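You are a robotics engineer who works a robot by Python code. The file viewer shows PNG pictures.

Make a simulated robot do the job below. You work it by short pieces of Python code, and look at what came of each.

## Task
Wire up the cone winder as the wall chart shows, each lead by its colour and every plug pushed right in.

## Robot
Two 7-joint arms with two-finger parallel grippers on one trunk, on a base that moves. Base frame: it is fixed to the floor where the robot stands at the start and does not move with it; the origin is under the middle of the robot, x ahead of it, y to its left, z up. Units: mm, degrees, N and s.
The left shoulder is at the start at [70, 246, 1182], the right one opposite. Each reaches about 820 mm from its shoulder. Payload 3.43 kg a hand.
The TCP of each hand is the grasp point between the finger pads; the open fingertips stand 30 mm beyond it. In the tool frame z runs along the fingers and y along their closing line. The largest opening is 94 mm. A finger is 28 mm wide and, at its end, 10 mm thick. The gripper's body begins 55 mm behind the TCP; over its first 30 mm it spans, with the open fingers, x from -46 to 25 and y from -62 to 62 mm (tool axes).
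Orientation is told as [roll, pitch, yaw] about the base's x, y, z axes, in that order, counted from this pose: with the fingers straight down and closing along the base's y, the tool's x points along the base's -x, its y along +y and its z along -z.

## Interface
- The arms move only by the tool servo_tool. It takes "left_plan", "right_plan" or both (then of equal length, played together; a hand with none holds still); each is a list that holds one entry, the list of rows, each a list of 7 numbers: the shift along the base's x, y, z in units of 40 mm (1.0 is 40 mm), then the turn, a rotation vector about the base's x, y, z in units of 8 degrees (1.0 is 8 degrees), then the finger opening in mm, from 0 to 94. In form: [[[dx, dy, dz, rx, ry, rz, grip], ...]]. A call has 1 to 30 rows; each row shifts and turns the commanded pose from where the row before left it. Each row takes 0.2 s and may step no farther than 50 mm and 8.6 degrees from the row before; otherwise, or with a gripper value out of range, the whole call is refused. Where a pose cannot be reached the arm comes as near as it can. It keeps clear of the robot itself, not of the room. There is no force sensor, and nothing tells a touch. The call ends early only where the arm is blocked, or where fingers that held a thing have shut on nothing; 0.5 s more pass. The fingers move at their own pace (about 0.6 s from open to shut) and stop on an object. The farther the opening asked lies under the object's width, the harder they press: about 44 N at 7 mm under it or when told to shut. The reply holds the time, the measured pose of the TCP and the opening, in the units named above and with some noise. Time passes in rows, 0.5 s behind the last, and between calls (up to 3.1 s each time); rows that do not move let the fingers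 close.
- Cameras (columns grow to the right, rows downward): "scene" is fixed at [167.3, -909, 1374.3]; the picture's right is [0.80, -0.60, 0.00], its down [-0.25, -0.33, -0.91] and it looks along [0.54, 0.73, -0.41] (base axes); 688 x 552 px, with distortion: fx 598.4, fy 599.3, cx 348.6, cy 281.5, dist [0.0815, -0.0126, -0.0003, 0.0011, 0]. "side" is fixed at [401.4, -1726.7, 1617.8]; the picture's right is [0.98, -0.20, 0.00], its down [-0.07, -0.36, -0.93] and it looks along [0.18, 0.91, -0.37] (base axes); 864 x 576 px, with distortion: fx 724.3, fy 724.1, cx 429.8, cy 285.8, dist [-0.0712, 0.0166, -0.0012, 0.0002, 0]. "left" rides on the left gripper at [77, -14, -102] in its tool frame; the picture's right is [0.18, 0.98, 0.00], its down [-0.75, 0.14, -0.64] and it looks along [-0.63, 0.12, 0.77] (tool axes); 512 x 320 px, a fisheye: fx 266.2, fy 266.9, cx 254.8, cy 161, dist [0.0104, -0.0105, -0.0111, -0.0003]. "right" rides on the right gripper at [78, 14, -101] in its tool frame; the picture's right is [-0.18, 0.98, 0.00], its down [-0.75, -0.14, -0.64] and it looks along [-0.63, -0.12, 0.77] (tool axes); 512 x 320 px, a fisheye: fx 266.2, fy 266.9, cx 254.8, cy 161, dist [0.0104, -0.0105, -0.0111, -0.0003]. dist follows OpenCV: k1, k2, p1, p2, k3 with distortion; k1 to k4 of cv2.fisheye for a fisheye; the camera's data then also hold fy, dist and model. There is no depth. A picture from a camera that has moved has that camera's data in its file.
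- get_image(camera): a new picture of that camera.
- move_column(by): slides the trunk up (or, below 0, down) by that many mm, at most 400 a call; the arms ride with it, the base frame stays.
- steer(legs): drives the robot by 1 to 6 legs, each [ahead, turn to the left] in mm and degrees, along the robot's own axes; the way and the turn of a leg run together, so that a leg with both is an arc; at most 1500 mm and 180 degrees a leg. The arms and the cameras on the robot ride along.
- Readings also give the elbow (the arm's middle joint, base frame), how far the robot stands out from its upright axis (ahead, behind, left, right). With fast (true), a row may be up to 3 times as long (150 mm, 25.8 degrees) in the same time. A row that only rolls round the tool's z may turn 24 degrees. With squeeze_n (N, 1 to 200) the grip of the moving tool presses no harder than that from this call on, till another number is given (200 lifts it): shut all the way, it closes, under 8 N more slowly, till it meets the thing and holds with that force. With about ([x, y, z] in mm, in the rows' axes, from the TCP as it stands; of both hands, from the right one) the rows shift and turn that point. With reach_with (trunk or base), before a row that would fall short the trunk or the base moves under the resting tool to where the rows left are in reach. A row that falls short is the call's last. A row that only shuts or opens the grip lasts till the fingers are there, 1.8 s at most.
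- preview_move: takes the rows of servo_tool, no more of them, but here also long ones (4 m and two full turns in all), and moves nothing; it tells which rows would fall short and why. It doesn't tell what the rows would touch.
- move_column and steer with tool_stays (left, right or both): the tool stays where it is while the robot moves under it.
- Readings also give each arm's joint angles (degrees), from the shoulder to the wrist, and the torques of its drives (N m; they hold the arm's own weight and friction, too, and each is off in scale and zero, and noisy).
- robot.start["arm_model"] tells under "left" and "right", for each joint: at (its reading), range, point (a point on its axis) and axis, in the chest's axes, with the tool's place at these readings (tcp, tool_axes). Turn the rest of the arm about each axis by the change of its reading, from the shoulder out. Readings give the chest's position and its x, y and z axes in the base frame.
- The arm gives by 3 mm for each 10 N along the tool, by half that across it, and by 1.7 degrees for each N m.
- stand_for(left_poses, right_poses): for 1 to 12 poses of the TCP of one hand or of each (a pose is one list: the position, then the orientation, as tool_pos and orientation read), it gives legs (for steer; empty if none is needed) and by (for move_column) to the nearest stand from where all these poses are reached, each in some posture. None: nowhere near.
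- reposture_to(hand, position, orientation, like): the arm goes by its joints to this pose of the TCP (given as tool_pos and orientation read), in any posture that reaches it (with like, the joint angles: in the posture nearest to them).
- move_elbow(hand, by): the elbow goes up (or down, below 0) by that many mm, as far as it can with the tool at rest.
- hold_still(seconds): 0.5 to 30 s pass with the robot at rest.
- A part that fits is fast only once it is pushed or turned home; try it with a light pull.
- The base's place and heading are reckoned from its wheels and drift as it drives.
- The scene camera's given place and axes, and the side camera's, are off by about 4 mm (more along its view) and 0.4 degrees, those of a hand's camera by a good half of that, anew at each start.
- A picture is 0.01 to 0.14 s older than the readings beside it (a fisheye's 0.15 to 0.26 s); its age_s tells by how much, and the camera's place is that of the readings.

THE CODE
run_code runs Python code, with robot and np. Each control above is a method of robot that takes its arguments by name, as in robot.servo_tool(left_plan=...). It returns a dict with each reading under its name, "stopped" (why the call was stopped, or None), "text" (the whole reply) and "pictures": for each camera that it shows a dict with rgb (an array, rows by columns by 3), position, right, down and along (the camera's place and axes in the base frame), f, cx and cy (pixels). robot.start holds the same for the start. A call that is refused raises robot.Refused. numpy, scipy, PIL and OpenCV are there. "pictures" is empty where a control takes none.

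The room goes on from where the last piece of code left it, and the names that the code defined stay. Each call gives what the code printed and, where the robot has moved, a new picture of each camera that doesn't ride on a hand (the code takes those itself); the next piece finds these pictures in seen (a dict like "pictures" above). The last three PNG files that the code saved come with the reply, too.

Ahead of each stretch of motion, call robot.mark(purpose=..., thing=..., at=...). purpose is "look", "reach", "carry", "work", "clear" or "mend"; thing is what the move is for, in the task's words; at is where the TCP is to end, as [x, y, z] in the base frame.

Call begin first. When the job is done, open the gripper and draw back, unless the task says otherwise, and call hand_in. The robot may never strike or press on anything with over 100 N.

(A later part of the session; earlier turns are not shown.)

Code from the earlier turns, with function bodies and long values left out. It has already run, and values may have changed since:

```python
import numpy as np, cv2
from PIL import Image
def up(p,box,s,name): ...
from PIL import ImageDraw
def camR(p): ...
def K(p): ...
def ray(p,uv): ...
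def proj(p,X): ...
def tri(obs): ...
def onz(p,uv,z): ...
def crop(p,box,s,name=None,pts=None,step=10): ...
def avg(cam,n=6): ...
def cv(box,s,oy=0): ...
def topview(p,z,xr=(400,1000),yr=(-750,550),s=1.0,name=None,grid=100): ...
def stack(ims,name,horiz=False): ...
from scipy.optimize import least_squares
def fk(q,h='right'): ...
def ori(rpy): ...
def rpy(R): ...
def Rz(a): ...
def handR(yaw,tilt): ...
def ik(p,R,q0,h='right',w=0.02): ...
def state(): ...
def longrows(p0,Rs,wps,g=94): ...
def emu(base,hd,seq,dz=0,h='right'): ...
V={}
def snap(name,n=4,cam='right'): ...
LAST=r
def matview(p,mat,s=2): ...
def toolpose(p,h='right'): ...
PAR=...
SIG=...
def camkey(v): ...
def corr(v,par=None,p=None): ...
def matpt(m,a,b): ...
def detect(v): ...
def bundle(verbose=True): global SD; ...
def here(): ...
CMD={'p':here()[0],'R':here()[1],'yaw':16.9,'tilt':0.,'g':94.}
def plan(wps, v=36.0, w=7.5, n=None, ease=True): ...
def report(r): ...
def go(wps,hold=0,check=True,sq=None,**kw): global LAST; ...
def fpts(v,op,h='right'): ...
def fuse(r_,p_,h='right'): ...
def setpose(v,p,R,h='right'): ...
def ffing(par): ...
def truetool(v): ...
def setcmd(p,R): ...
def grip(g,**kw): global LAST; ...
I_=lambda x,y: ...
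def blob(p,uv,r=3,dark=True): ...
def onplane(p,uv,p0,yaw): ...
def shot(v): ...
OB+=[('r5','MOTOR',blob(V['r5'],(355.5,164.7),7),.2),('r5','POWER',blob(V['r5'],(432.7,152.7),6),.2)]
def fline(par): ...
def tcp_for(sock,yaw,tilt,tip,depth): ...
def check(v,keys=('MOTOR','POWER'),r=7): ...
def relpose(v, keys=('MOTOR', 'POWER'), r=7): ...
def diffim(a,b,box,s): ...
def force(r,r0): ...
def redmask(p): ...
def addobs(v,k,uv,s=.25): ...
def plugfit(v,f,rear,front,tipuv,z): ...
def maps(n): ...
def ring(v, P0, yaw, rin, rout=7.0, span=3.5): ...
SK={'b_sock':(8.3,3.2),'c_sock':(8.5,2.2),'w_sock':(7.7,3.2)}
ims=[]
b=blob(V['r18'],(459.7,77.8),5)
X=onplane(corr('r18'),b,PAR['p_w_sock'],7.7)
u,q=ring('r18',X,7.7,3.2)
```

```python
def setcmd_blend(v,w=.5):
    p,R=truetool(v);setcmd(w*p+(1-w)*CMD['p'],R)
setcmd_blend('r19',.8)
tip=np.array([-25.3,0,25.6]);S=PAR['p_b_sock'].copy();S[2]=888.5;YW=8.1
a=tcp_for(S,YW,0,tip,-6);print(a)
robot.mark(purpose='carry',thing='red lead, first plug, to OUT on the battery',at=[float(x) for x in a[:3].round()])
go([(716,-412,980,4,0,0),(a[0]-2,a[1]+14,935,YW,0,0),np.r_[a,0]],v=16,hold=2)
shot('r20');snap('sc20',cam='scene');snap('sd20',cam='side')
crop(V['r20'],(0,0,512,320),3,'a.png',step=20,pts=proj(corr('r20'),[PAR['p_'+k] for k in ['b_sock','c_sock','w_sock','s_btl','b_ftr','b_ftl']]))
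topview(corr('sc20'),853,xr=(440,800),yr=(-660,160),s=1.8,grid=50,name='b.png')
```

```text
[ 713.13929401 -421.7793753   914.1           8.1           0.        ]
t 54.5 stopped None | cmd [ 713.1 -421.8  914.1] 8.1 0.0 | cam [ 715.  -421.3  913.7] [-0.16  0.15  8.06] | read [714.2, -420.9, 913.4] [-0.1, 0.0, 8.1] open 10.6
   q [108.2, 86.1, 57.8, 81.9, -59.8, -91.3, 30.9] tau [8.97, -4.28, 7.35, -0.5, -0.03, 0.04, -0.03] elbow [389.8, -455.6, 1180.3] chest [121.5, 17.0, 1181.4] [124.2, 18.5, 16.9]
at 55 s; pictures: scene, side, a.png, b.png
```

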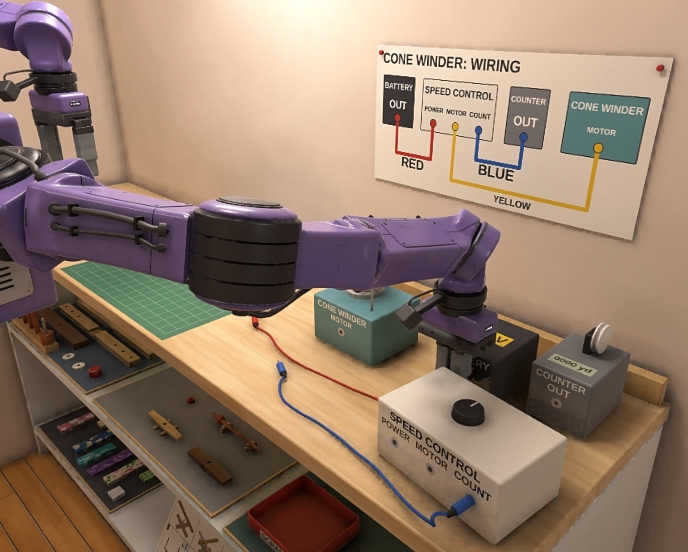

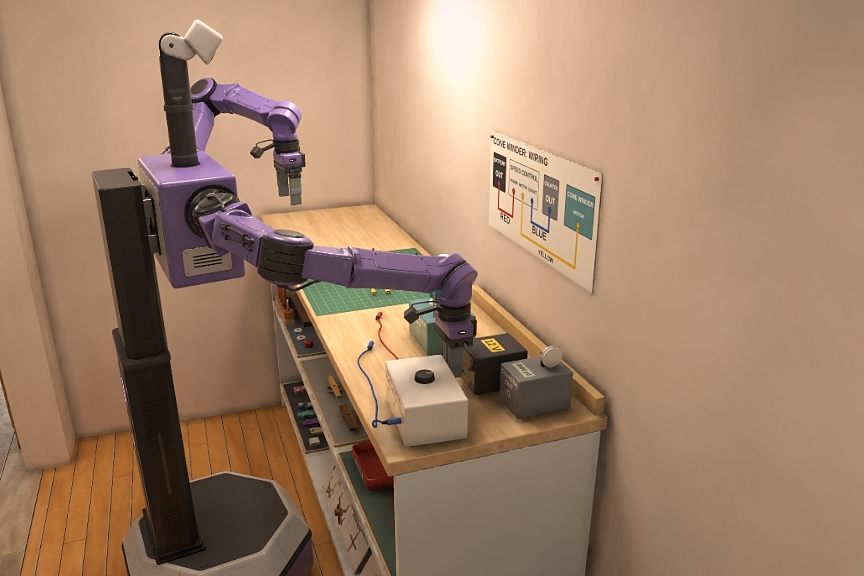

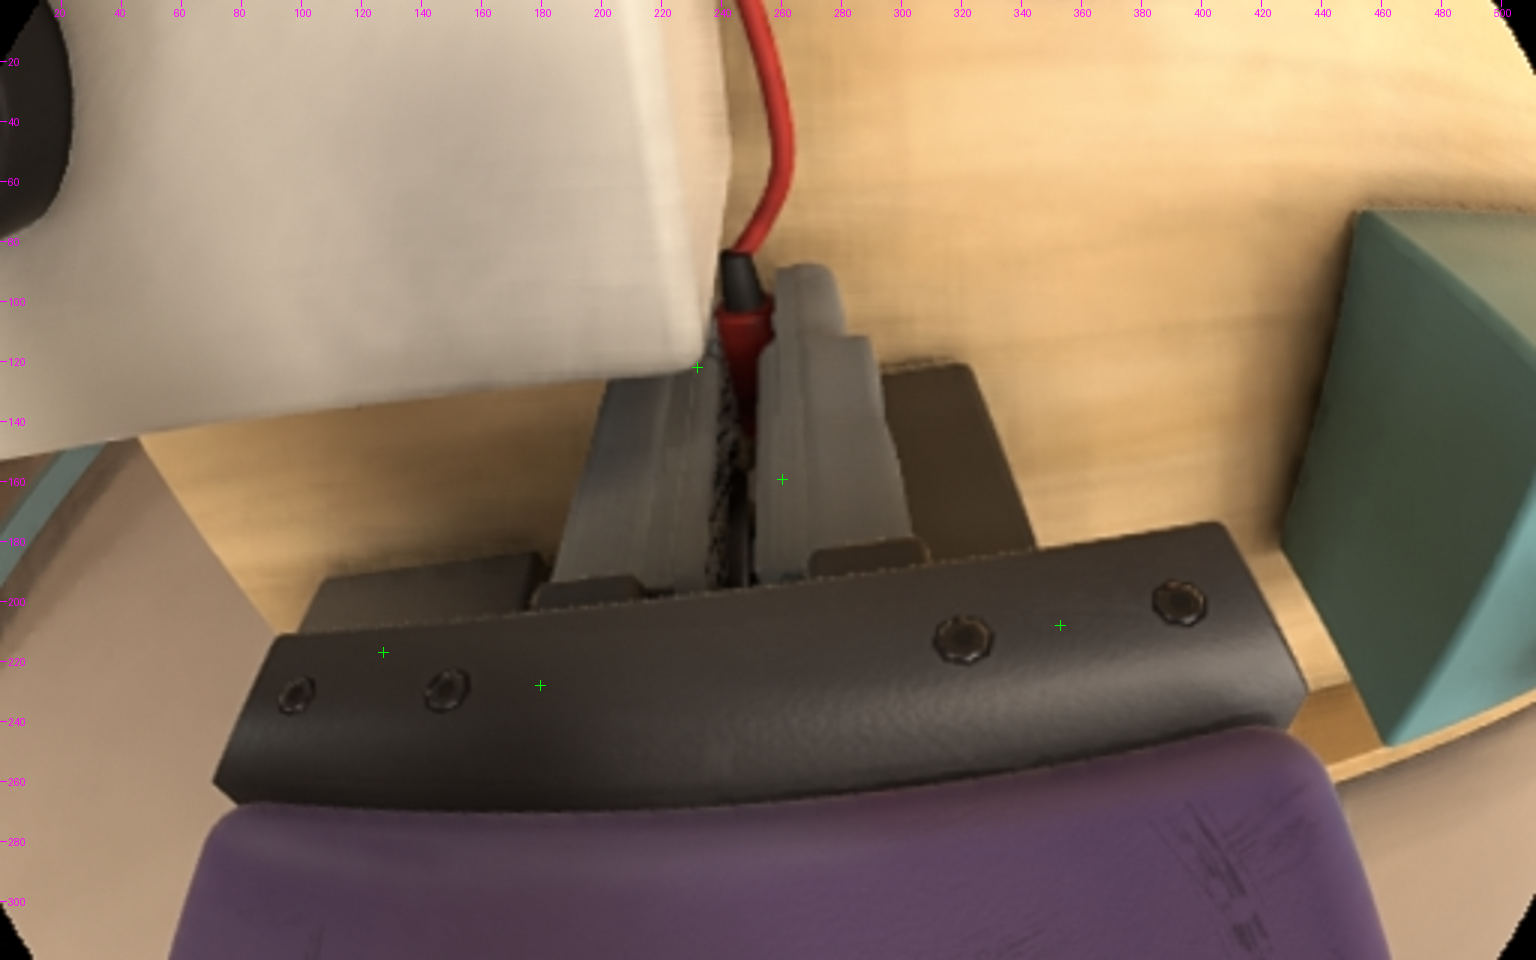

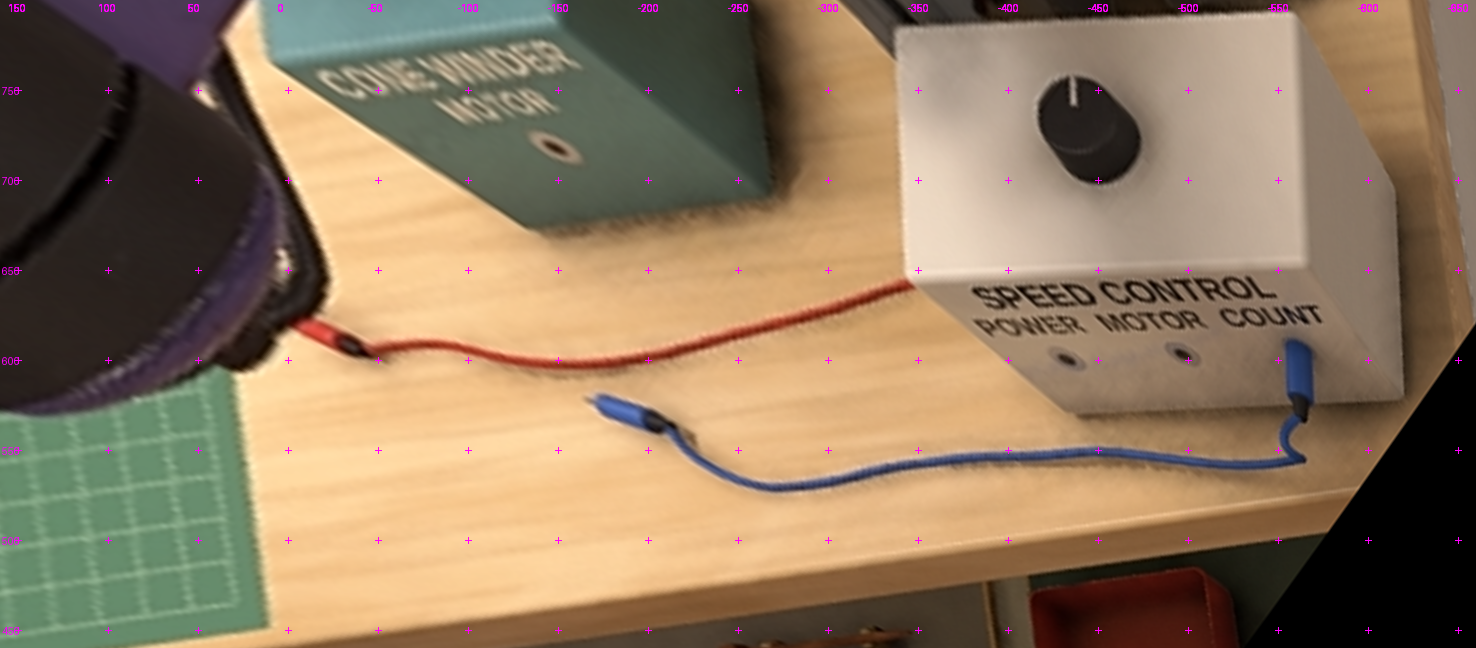

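```python
p,R=truetool('r20');print(p,R.T@(S-p))
Q=Rz(YW);c=corr('r20')
def circ(S,yaw,r,n=16): return [S+Rz(yaw)@np.array([0,r*np.cos(t),r*np.sin(t)]) for t in np.linspace(0,2*np.pi,n,endpoint=False)]
def bright(v,g=2.2): return 255*(V[v]['rgb']/255.*g).clip(0,1)**.8
# battery face rectified from two views
def faceview(v,S,yaw,yr=(-60,60),zr=(-50,50),s=6,g=2.2):
    c=corr(v) if isinstance(v,str) else v;Y,Z=np.meshgrid(np.arange(yr[1],yr[0],-1/s),np.arange(zr[1],zr[0],-1/s));Q=Rz(yaw)
    uv=proj(c,S+Y.reshape(-1,1)*Q[:,1]+Z.reshape(-1,1)*Q[:,2]).astype(np.float32)
    w=cv2.remap(c['rgb'],uv[:,0].reshape(Y.shape),uv[:,1].reshape(Y.shape),cv2.INTER_CUBIC)
    im=Image.fromarray((w*float(g)).clip(0,255).astype(np.uint8));d=ImageDraw.Draw(im)
    for y in range(-200,200,10):
        for z in range(-50,60,10):
            u,w_=(yr[1]-y)*s,(zr[1]-z)*s;d.line([u-2,w_,u+2,w_],fill=(0,255,0));d.line([u,w_-2,u,w_+2],fill=(0,255,0))
    return im
stack([faceview('r18',S,YW),faceview('r20',S,YW)],'a.png',True)
stack([crop(bright('r20',3),(230,135,275,180),16,pts=proj(c,circ(S,YW,7))),crop(bright('sd20',1.6),(445,352,480,387),20,pts=proj(corr('sd20'),[S,p+R@tip,p+R@(tip+[9.5,0,0])]))],'b.png',True)
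```

```text
[ 713.85963057 -421.29951225  913.26261057] [-30.57335606  -0.31727601  24.69654781]
at 55 s; pictures: a.png, b.png
```

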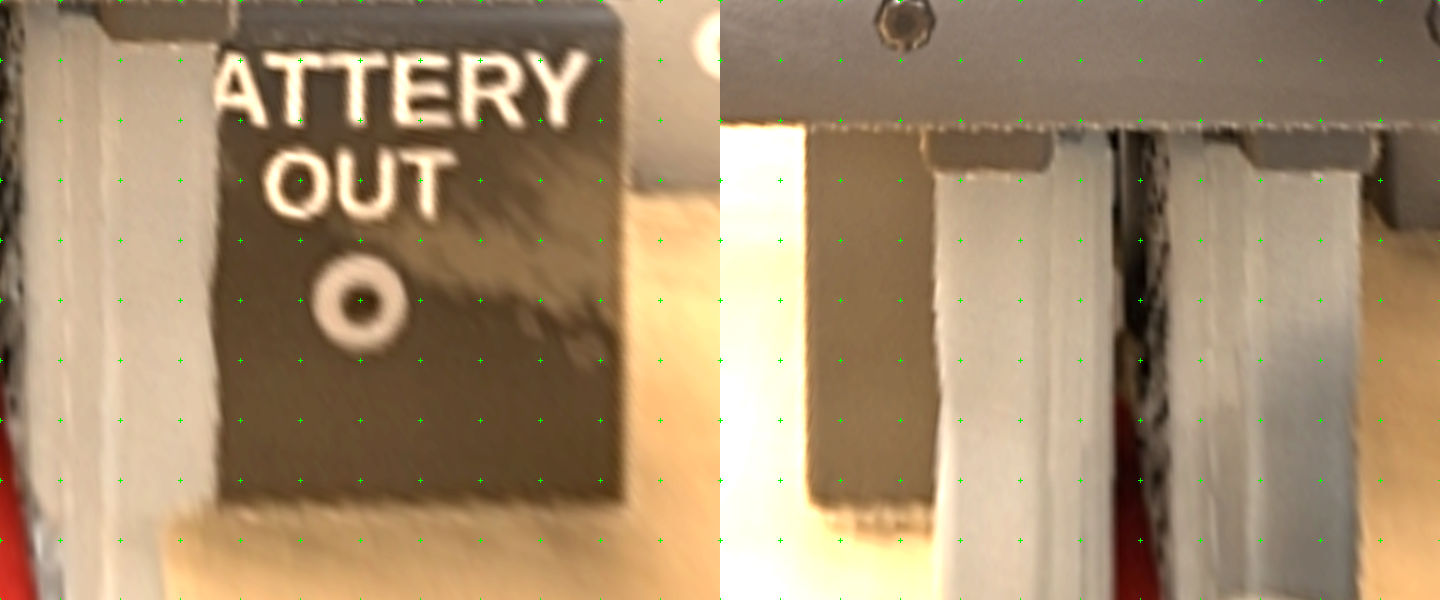

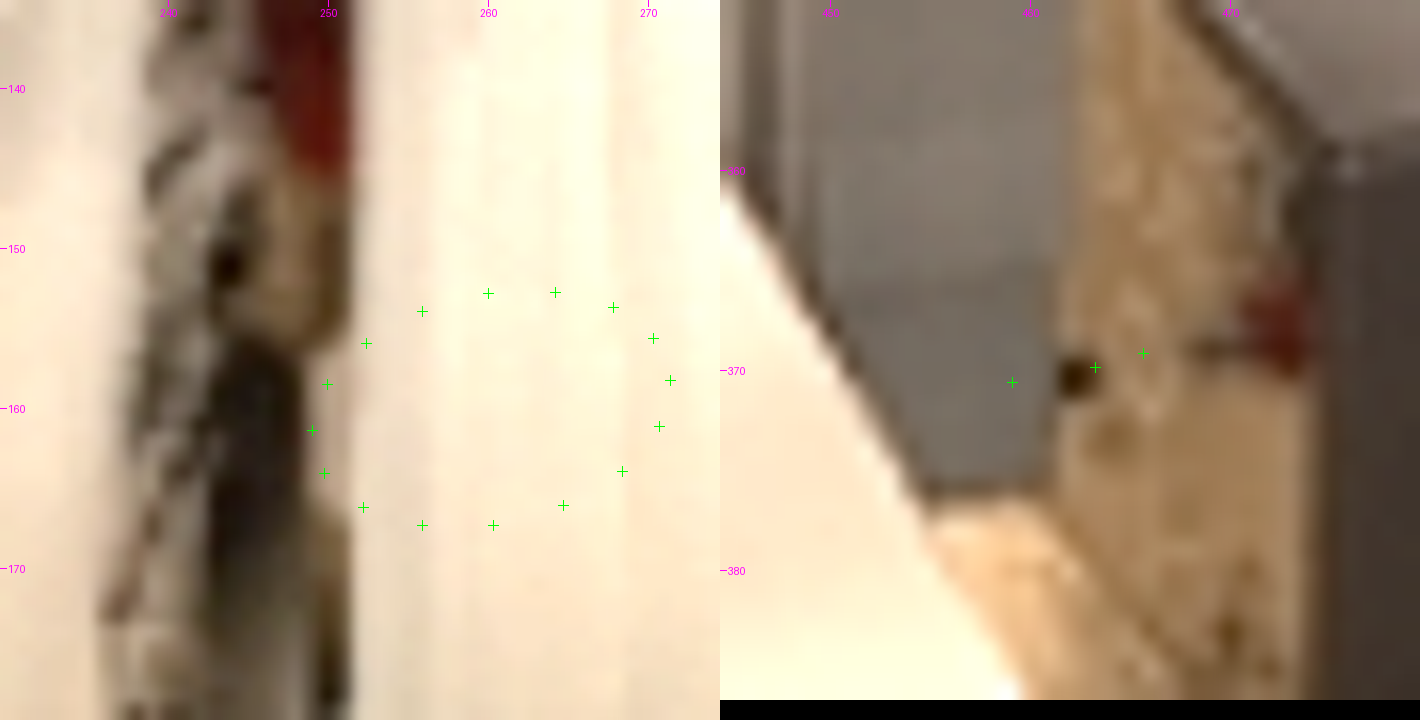

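```python
setcmd(*truetool('r20'));FREE=LAST;S=S+Rz(YW)[:,1]*.3
robot.mark(purpose='work',thing='red plug into OUT on the battery',at=[float(x) for x in tcp_for(S,YW,0,tip,9.5)[:3].round()])
go([np.r_[tcp_for(S,YW,0,tip,-2.5),0],np.r_[tcp_for(S,YW,0,tip,7),0]],v=3,hold=2);force(LAST,FREE)
def look(n):
    shot('r%d'%n);snap('sc%d'%n,cam='scene');snap('sd%d'%n,cam='side')
look(21);p,R=truetool('r21');print(R.T@(S-p))
stack([faceview('r21',S,YW),crop(bright('r21',2),(225,75,275,175),6),diffim('sc21','sc20',(480,305,545,400),6)],'a.png',True)
```

```text
t 56.4 stopped None | cmd [ 726.  -419.7  914.1] 8.1 0.0 | cam [ 723.6 -420.5  915.2] [ 0.19 -0.    8.1 ] | read [722.6, -419.4, 914.7] [0.3, 0.2, 8.1] open 10.6
   q [107.6, 83.7, 57.4, 78.8, -58.0, -90.3, 29.3] tau [10.71, -5.73, 8.09, -1.72, -0.4, 0.9, 0.0] elbow [402.9, -454.0, 1183.4] chest [121.0, 19.1, 1182.2] [124.2, 18.4, 16.8]
force by hand (along, left, up) [ 6.2 -1.6 -1.5]
[-21.5288385   -0.46558559  26.18596478]
at 56 s; pictures: scene, side, a.png
```

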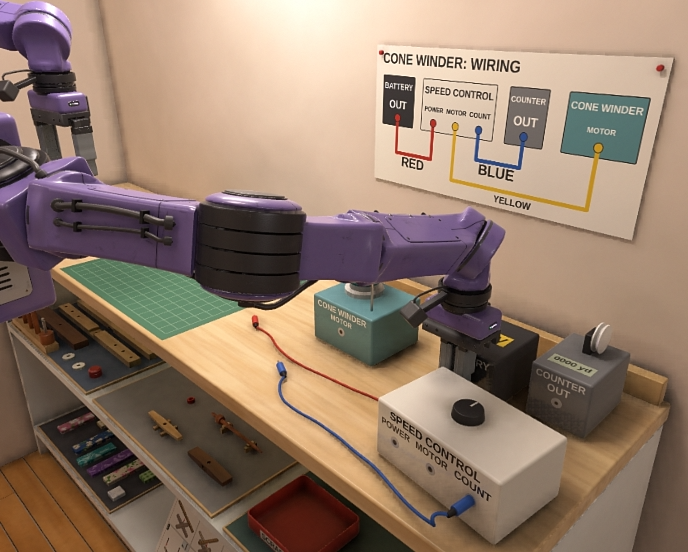

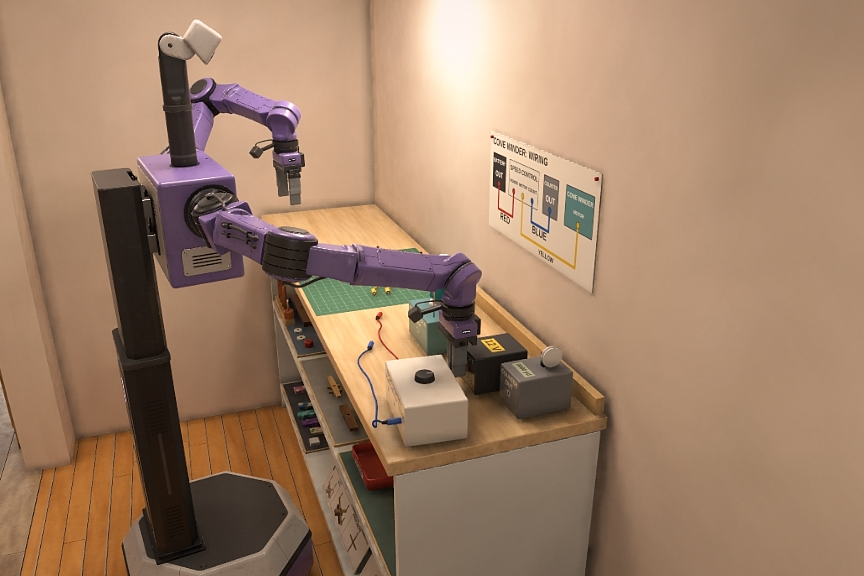

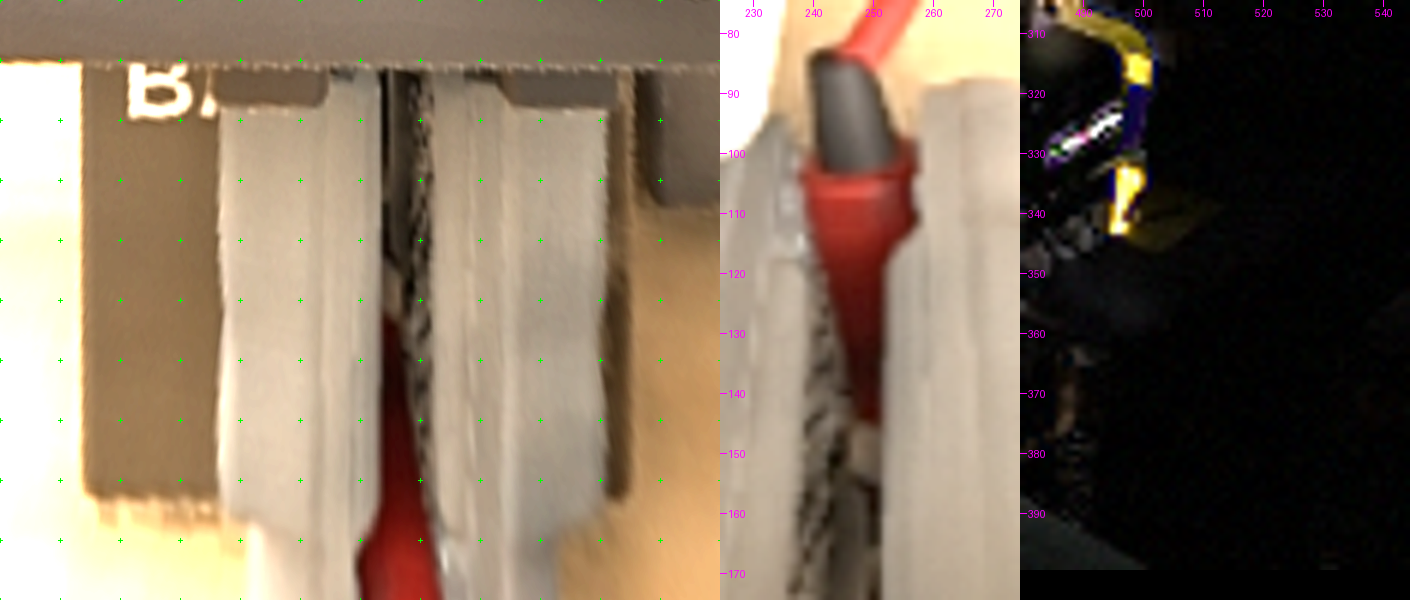

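```python
go([np.r_[tcp_for(S,YW,0,tip,15.5),0]],v=2.5,hold=2);force(LAST,FREE)
look(22);p,R=truetool('r22');print(R.T@(S-p))
stack([faceview('r22',S,YW),crop(bright('r22',2),(225,75,275,175),6),diffim('sc22','sc20',(480,305,545,400),6)],'a.png',True)
```

```text
t 58.1 stopped None | cmd [ 734.4 -418.5  914.1] 8.1 0.0 | cam [ 729.8 -420.7  913.6] [0.33 0.42 8.2 ] | read [727.4, -419.4, 914.8] [0.4, 0.6, 8.3] open 10.6
   q [107.1, 81.6, 57.0, 76.4, -56.6, -90.2, 28.3] tau [12.93, -7.51, 9.74, -2.74, -0.7, 2.03, 0.06] elbow [409.8, -448.3, 1185.3] chest [119.9, 17.5, 1181.8] [124.2, 18.4, 16.8]
force by hand (along, left, up) [13.8 -2.9 -1.9]
[-16.21963339   0.53358527  25.69818336]
at 58 s; pictures: scene, side, a.png
```

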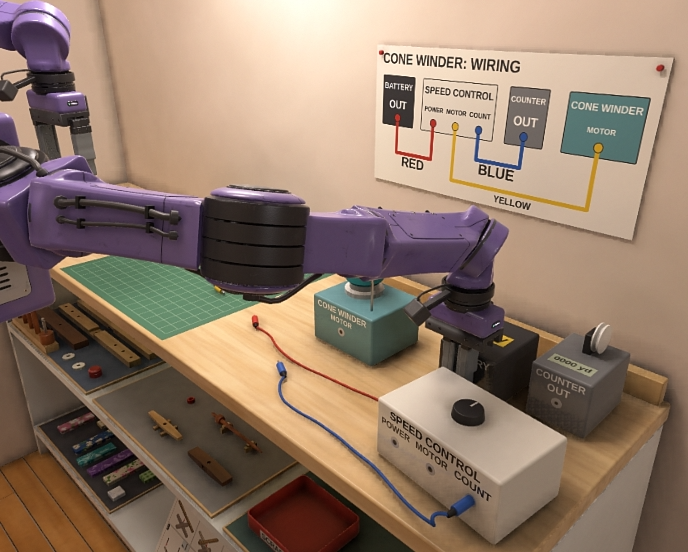

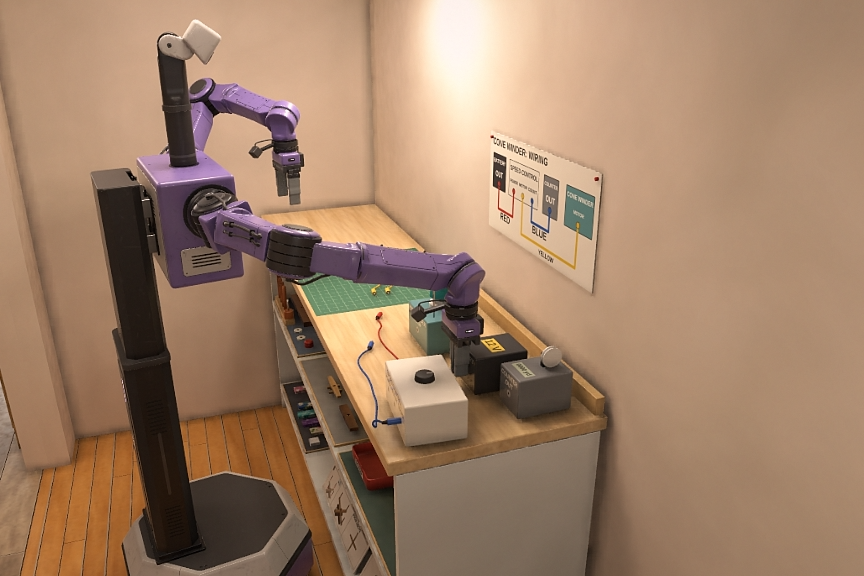

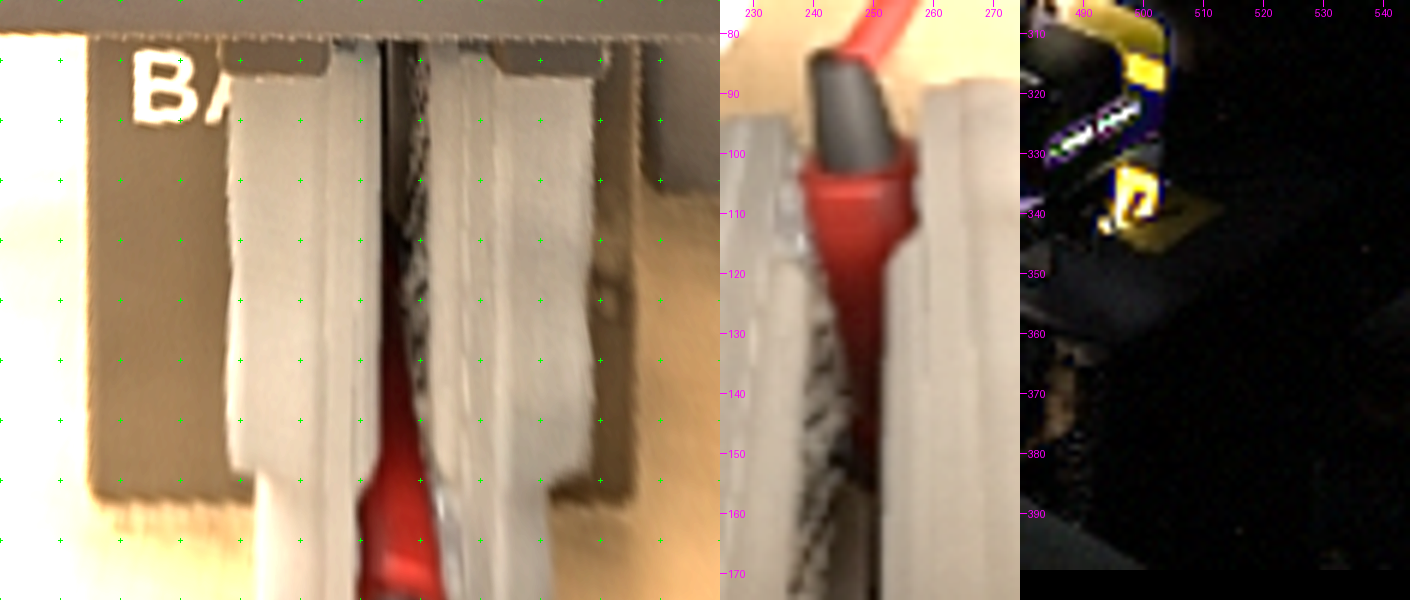

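```python
def imshift(a,b,box):
    f=lambda v,m:cv2.resize(V[v]['rgb'].astype(np.float32).mean(2)[box[1]-m:box[3]+m,box[0]-m:box[2]+m],None,fx=10,fy=10,interpolation=cv2.INTER_CUBIC)
    s=cv2.matchTemplate(f(b,8),f(a,0),cv2.TM_CCOEFF_NORMED);i,j=np.unravel_index(s.argmax(),s.shape);print(a,'->',b,'px',j/10-8,i/10-8,'q',s.max().round(2))
go([np.r_[tcp_for(S,YW,0,tip,18),0]],v=2.5,hold=2);force(LAST,FREE)
look(23);imshift('r22','r23',(300,88,335,125));imshift('sc22','sc23',(505,320,542,345))
stack([crop(bright('r23',2),(225,75,345,185),6),diffim('sc23','sc20',(480,305,545,400),6)],'a.png',True)
```

```text
t 59.0 stopped None | cmd [ 736.9 -418.1  914.1] 8.1 0.0 | cam [ 729.1 -419.2  914.3] [0.27 0.68 8.16] | read [727.5, -419.3, 914.8] [0.3, 0.7, 8.2] open 10.6
   q [107.0, 81.2, 56.9, 76.0, -56.3, -90.3, 28.3] tau [14.58, -8.37, 10.91, -2.38, -0.71, 2.75, 0.08] elbow [407.6, -447.8, 1187.4] chest [119.1, 16.9, 1182.0] [124.2, 18.4, 16.8]
force by hand (along, left, up) [18.1 -2.9 -1.9]
r22 -> r23 px 0.0 0.0 q 1.0
sc22 -> sc23 px 0.0 0.0 q 1.0
at 59 s; pictures: scene, side, a.png
```

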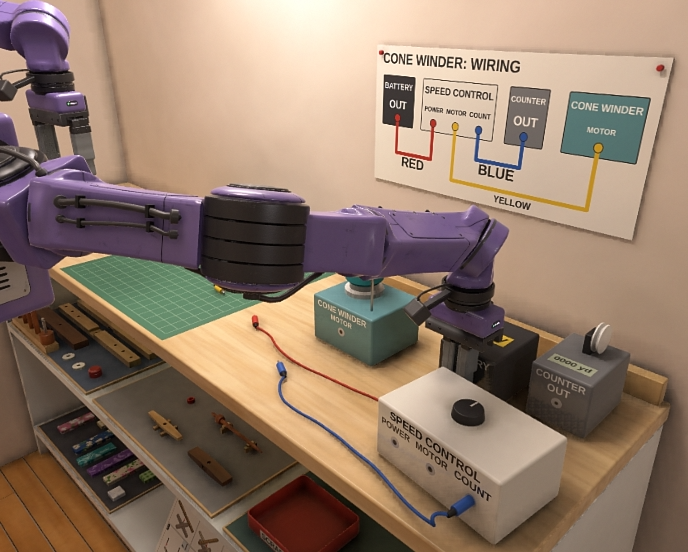

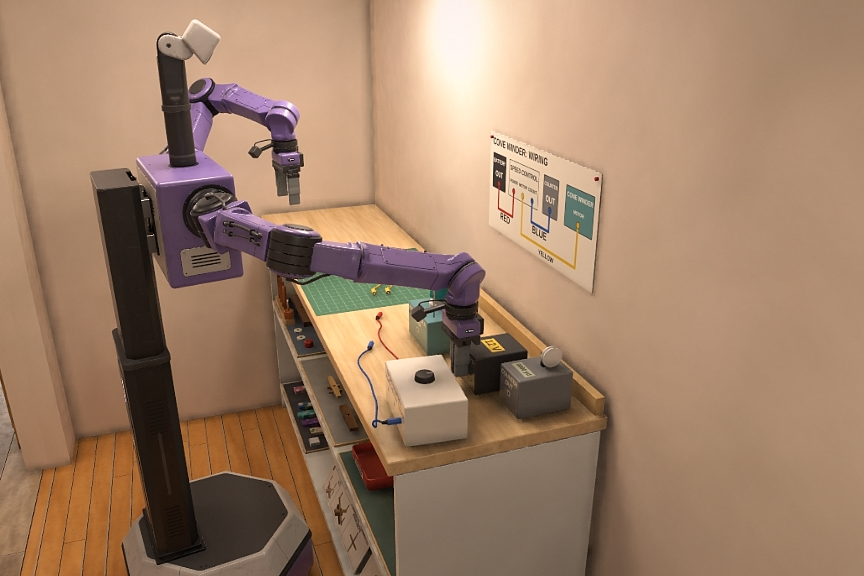

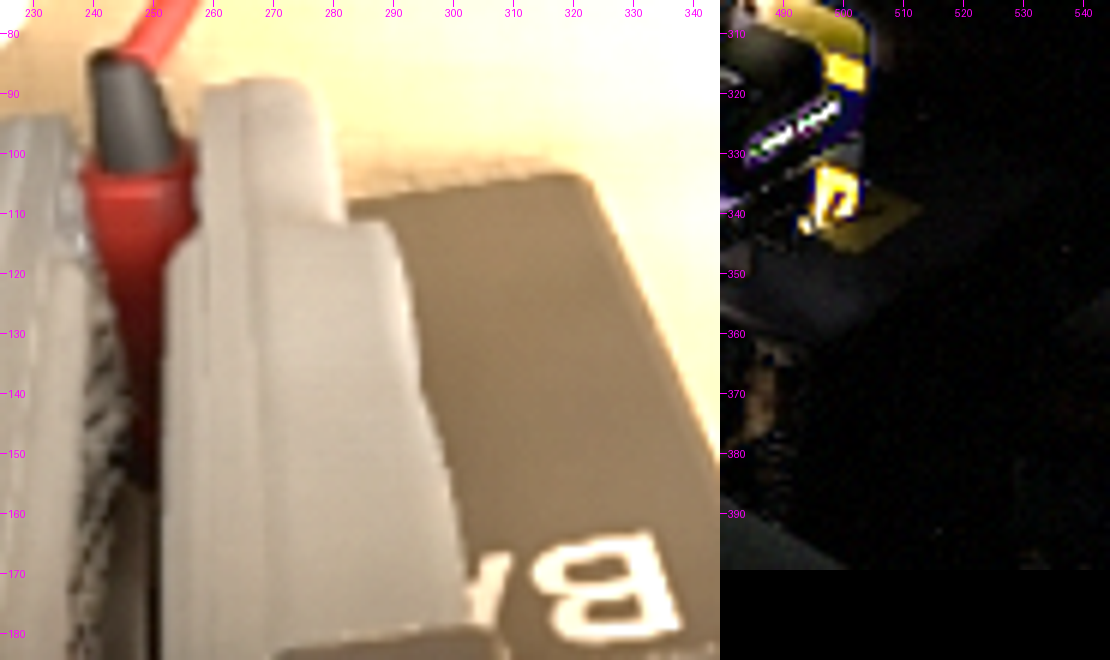

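```python
go([np.r_[tcp_for(S,YW,0,tip,5.5),0]],v=4,hold=2);force(LAST,FREE)
look(24);imshift('r23','r24',(300,88,335,125));imshift('r23','r24',(312,160,340,180));imshift('sc22','sc24',(505,320,542,345))
c1=corr('sc20');c2=corr('sd20')
stack([crop(V['sc24'],(265,350,300,395),14),crop(V['sd24'],(355,332,385,362),20)],'a.png',True)
```

```text
t 60.7 stopped None | cmd [ 724.5 -419.9  914.1] 8.1 0.0 | cam [ 728.4 -420.3  914.1] [ 0.17 -0.62  8.08] | read [726.9, -419.3, 914.4] [0.3, -0.6, 8.1] open 10.6
   q [108.2, 83.8, 57.2, 79.0, -58.4, -89.7, 29.3] tau [8.07, -3.44, 6.01, -0.5, 0.25, -0.8, -0.07] elbow [399.1, -452.6, 1182.3] chest [123.1, 17.3, 1182.7] [124.4, 18.5, 16.9]
force by hand (along, left, up) [-5.9  1.1  1.3]
r23 -> r24 px -0.20000000000000018 -0.9000000000000004 q 1.0
r23 -> r24 px -0.09999999999999964 1.1999999999999993 q 0.99
sc22 -> sc24 px 0.0 0.0 q 1.0
at 61 s; pictures: scene, side, a.png
```

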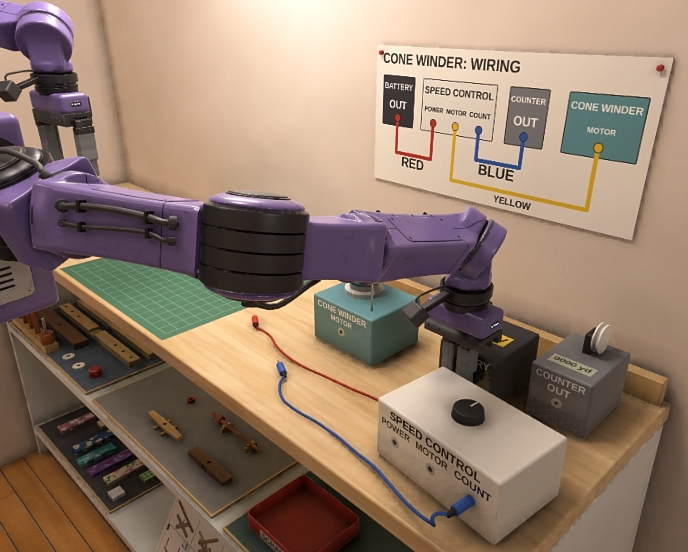

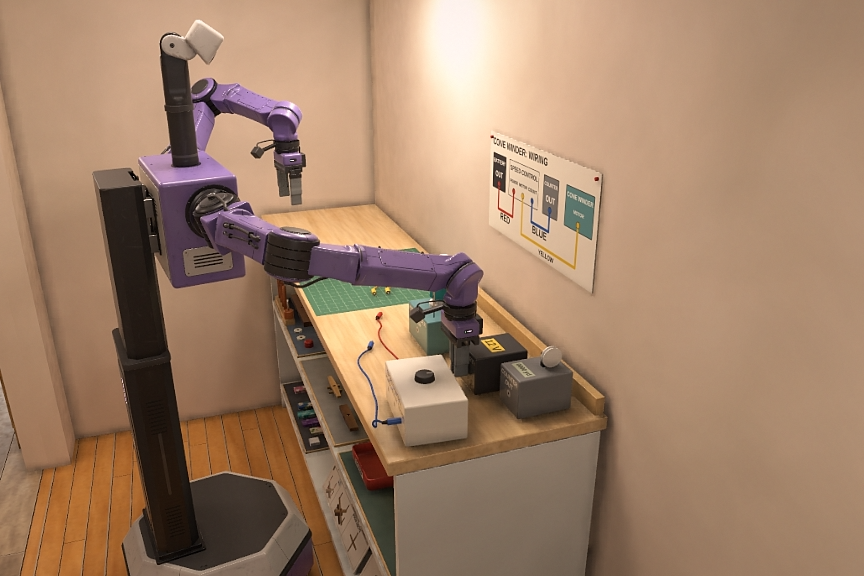

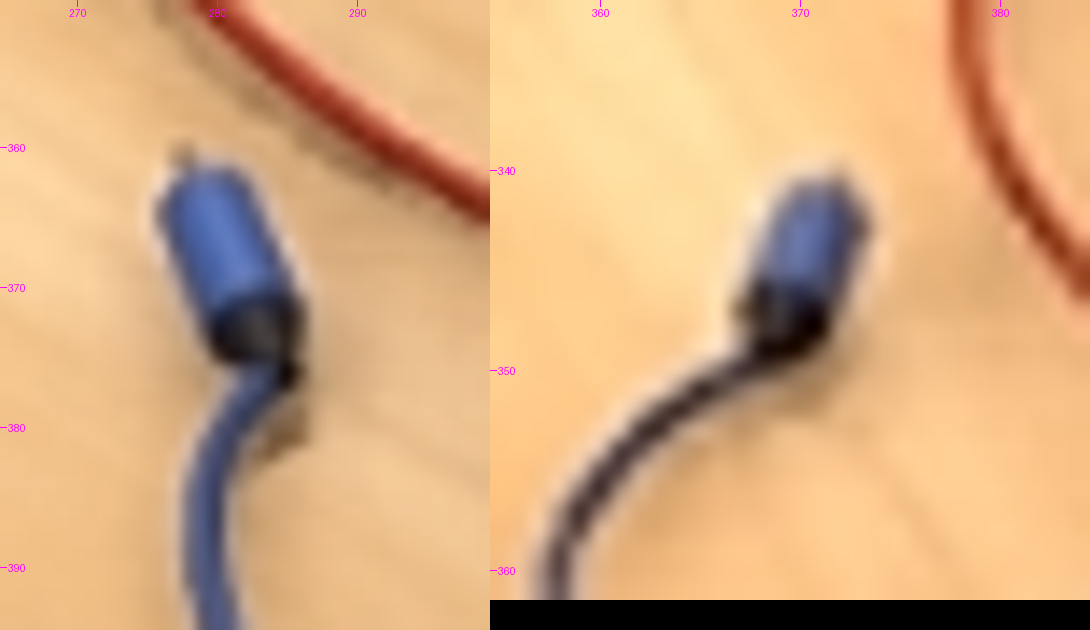

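```python
X,e=tri([(corr('sc24'),(280.8,368.3)),(corr('sd24'),(369.8,344.5))]);print(X,e,onz(corr('sc24'),(280.8,368.3),855.3))
for t in (5,10):
    a=tcp_for(PAR['p_c_sock'],8.6,t,np.array([-28,0,29]),22)
    print(t,robot.preview_move(right_plan=[longrows(CMD['p'],CMD['R'],[(a[:3],handR(8.6,t))],0)])['text'])
robot.mark(purpose='clear',thing='red plug in the battery',at=[720,-418,975])
go([np.r_[tcp_for(S,YW,0,tip,7.0),26]],n=1,check=False)
shot('r25')
X=onz(corr('sc24'),(280.8,368.3),855.3);g=X-Rz(73)[:,0]*9
robot.mark(purpose='reach',thing='blue lead, second plug',at=[float(g[0]),float(g[1]),883.])
go([(721,-419,965,8,0,26),(650,-340,1000,30,5,26),(g[0],g[1]-8,950,70,10,26),(g[0],g[1],922,73,10,26)],hold=2)
look(26)
stack([crop(bright('r25',1.6),(215,75,295,175),7),crop(V['r26'],(0,0,512,320),2,step=20)],'a.png',True)
crop(V['r26'],(180,30,320,130),10,'b.png')
```

```text
[ 567.9 -193.9  856.3] [0.2, 0.2] [ 568.5 -192.7  855.3]
5 every row is in reach
10 every row is in reach
t 61.5 stopped None | cmd [ 726.  -419.7  914.1] 8.1 0.0 | cam [ 728.6 -419.3  915.5] [-0.07 -0.2   7.91] | read [727.2, -420.4, 914.4] [0.1, -0.2, 8.1] open 26.3
   q [108.0, 83.3, 57.0, 78.8, -58.4, -89.9, 29.6] tau [9.37, -5.12, 7.15, -1.21, 0.07, -0.07, -0.03] elbow [401.0, -453.1, 1183.7] chest [122.7, 19.2, 1181.5] [124.1, 18.4, 16.8]
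t 64.8 stopped None | cmd [ 565.9 -201.3  922. ] 73.0 10.0 | cam [ 567.1 -202.7  922.1] [ 5.000e-02 -1.011e+01  7.296e+01] | read [566.5, -201.5, 922.9] [0.1, -10.1, 73.0] open 26.3
   q [113.0, 99.2, 54.1, 132.9, -72.3, -87.3, 4.2] tau [5.83, -3.43, 6.36, 1.76, -0.01, 0.14, -0.02] elbow [331.0, -479.5, 1159.0] chest [122.4, 19.4, 1181.7] [124.2, 18.5, 16.9]
at 65 s; pictures: scene, side, a.png, b.png
```

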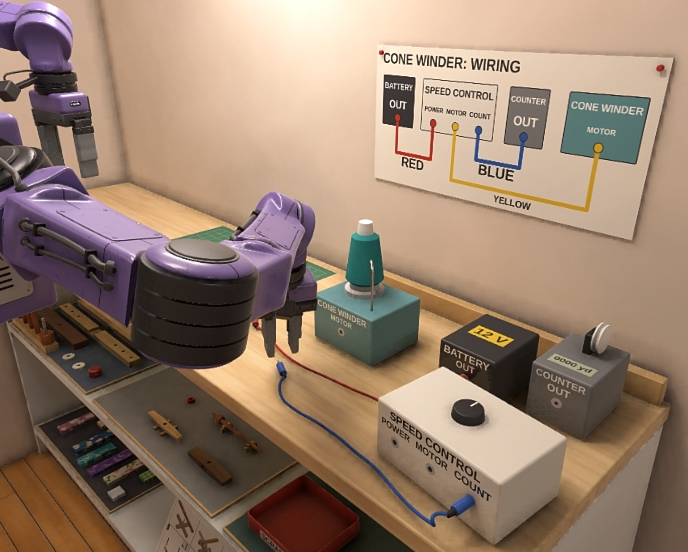

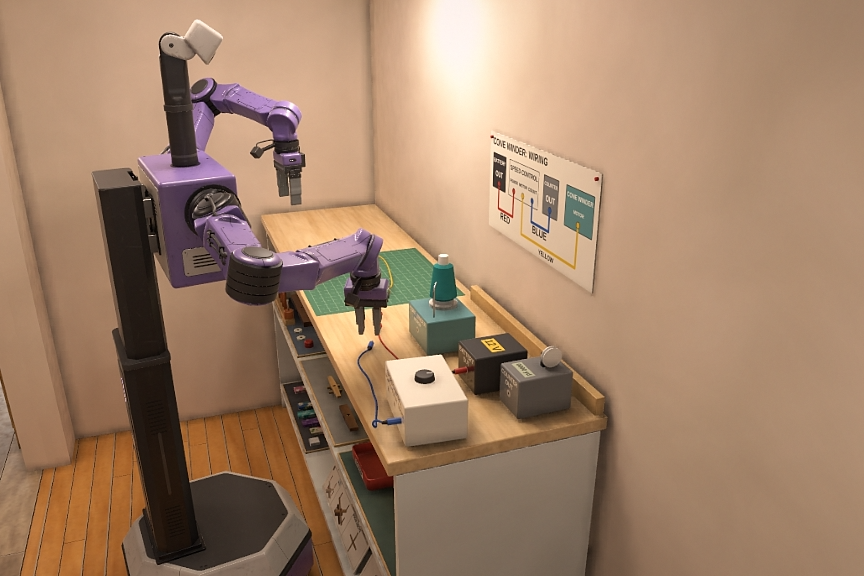

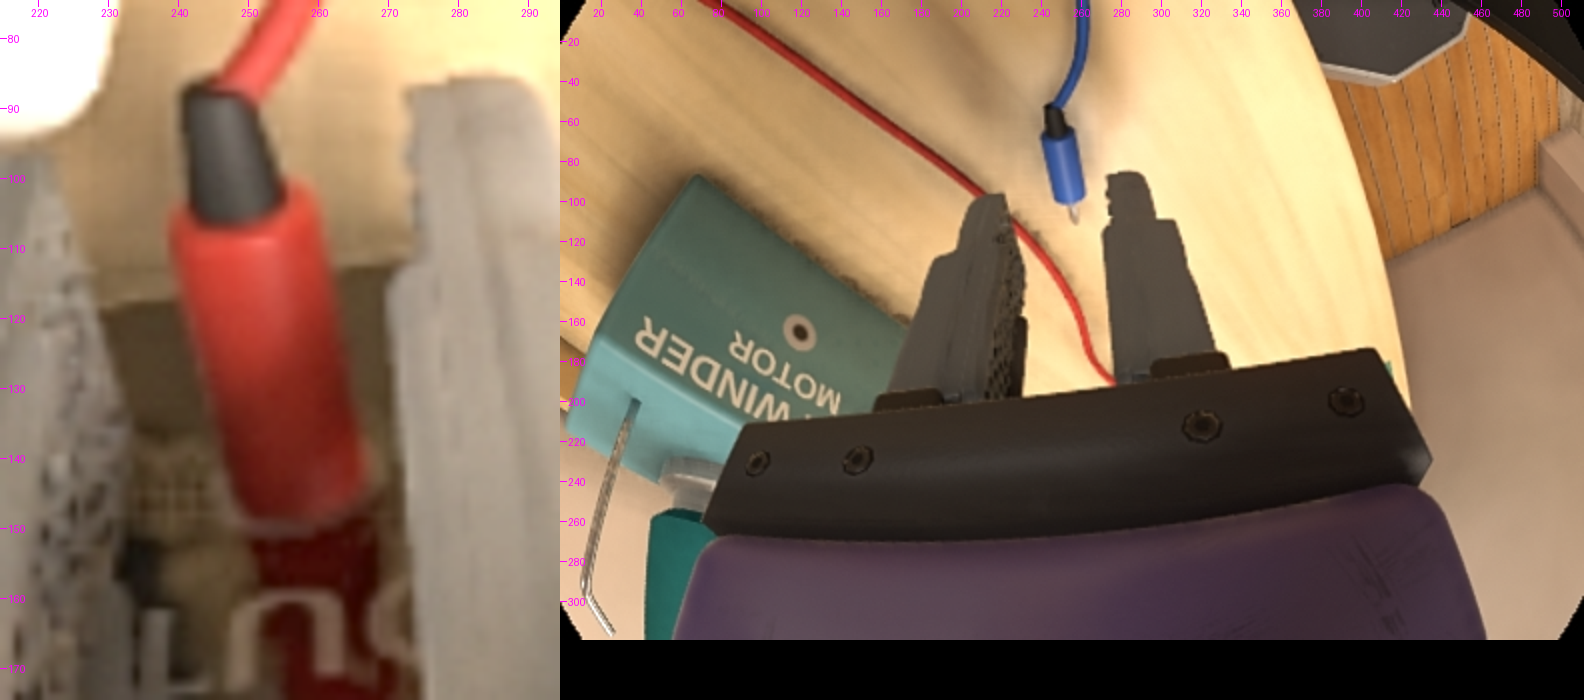

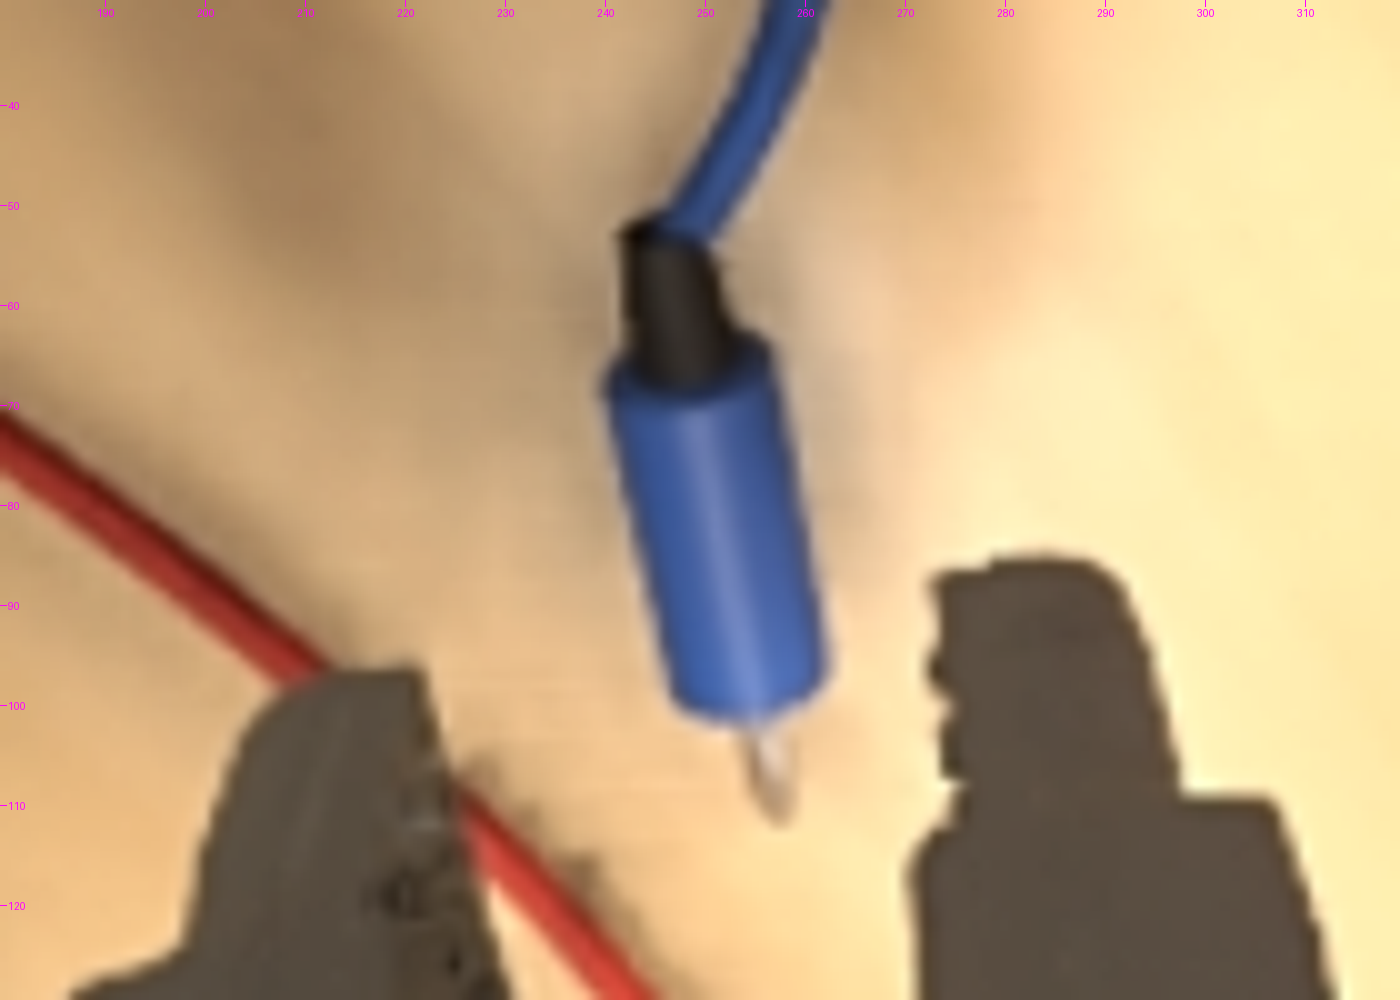

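```python
u,q=ring('r26',PAR['p_w_sock'],7.7,3.2,8.);print(u,q,proj(corr('r26'),PAR['p_w_sock']));addobs('r26','w_sock',u,.2)
bundle(False);print(PAR['v_r26'],PAR['p_w_sock'],PAR['mat'][3])
snap('l26',cam='left');cl=corr('l1',p=dict(V['l1'],rgb=V['l26']['rgb']))
def axis(yaw,pitch): return Rz(yaw)@np.array([np.cos(np.radians(pitch)),0,np.sin(np.radians(pitch))])
def outline(c,Fp,d,pin=14,rp=1.75,rb=5.5,lb=26):
    e1=np.cross(d,[0,0,1.]);e1/=np.linalg.norm(e1);e2=np.cross(d,e1);t=np.linspace(0,2*np.pi,48)[:,None]
    cr=lambda s,r:Fp+d*s+r*(np.cos(t)*e1+np.sin(t)*e2)
    parts=[np.vstack([cr(0,rb),cr(-lb,rb)]),np.vstack([cr(0,rp),cr(pin-1.5,rp),cr(pin,rp*.5)]),np.vstack([cr(-lb,3.9),cr(-lb-10,2.8)])]
    return [cv2.convexHull(proj(c,p).astype(np.float32))[:,0] for p in parts]
def drawplug(c,Fp,d,size=440,g=1.,**kw):
    o=outline(c,Fp,d,**kw);al=np.vstack(o);m=(al.min(0)+al.max(0))/2;h=int((al.max(0)-al.min(0)).max()/2)+6
    box=(int(m[0])-h,int(m[1])-h,int(m[0])+h,int(m[1])+h);s=max(1,size//(2*h));im=crop(c['rgb']*float(g),box,s);dr=ImageDraw.Draw(im)
    for p in o: dr.polygon([tuple(x) for x in (p-box[:2]+.5)*s],outline=(0,255,0))
    return im
G=cv((180,30),10);S1=cv((265,350),14)
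ob=[(corr('r26'),14,G(781,826),.5),(corr('r26'),0,G(751,684),.5),(corr('r26'),-26,G(687,368),.5),(corr('r26'),-36,G(664,243),.8),(corr('sc24'),14,S1(180,152),.5),(corr('sc24'),0,S1(203,205),.4),(corr('sc24'),-26,S1(255,328),.4)]
def fitpose(ob,x0):
    s=least_squares(lambda x:np.concatenate([(proj(c,x[:3]+s_*axis(x[3],x[4]))[0]-u)/sg for c,s_,u,sg in ob]),x0);print(s.x.round(1),s.fun.round(1));return s.x
x=fitpose(ob,[572,-180,855,73,0])
stack([drawplug(c,x[:3],axis(x[3],x[4]),380) for c in (corr('r26'),corr('sc26'),corr('sd26'),cl)],'a.png',True)
```

```text
(np.float64(119.7179400675673), np.float64(166.02010892864556)) 0.97 [[119.18003246 165.04790201]]
[-0.18125901 -0.36640097 -0.09292113 -0.03188909  0.02095321 -0.01797532] [ 680.38779376 -200.37856981  889.02176472] 849.7723112971873
[ 5.731e+02 -1.801e+02  8.547e+02  7.180e+01 -3.000e-01] [ 0.2  0.4  0.3 -0.7  0.4  0.6 -0.3 -0.5  0.3 -0.5  0.8  0.7  0.3 -0.2]
at 65 s; pictures: a.png
```

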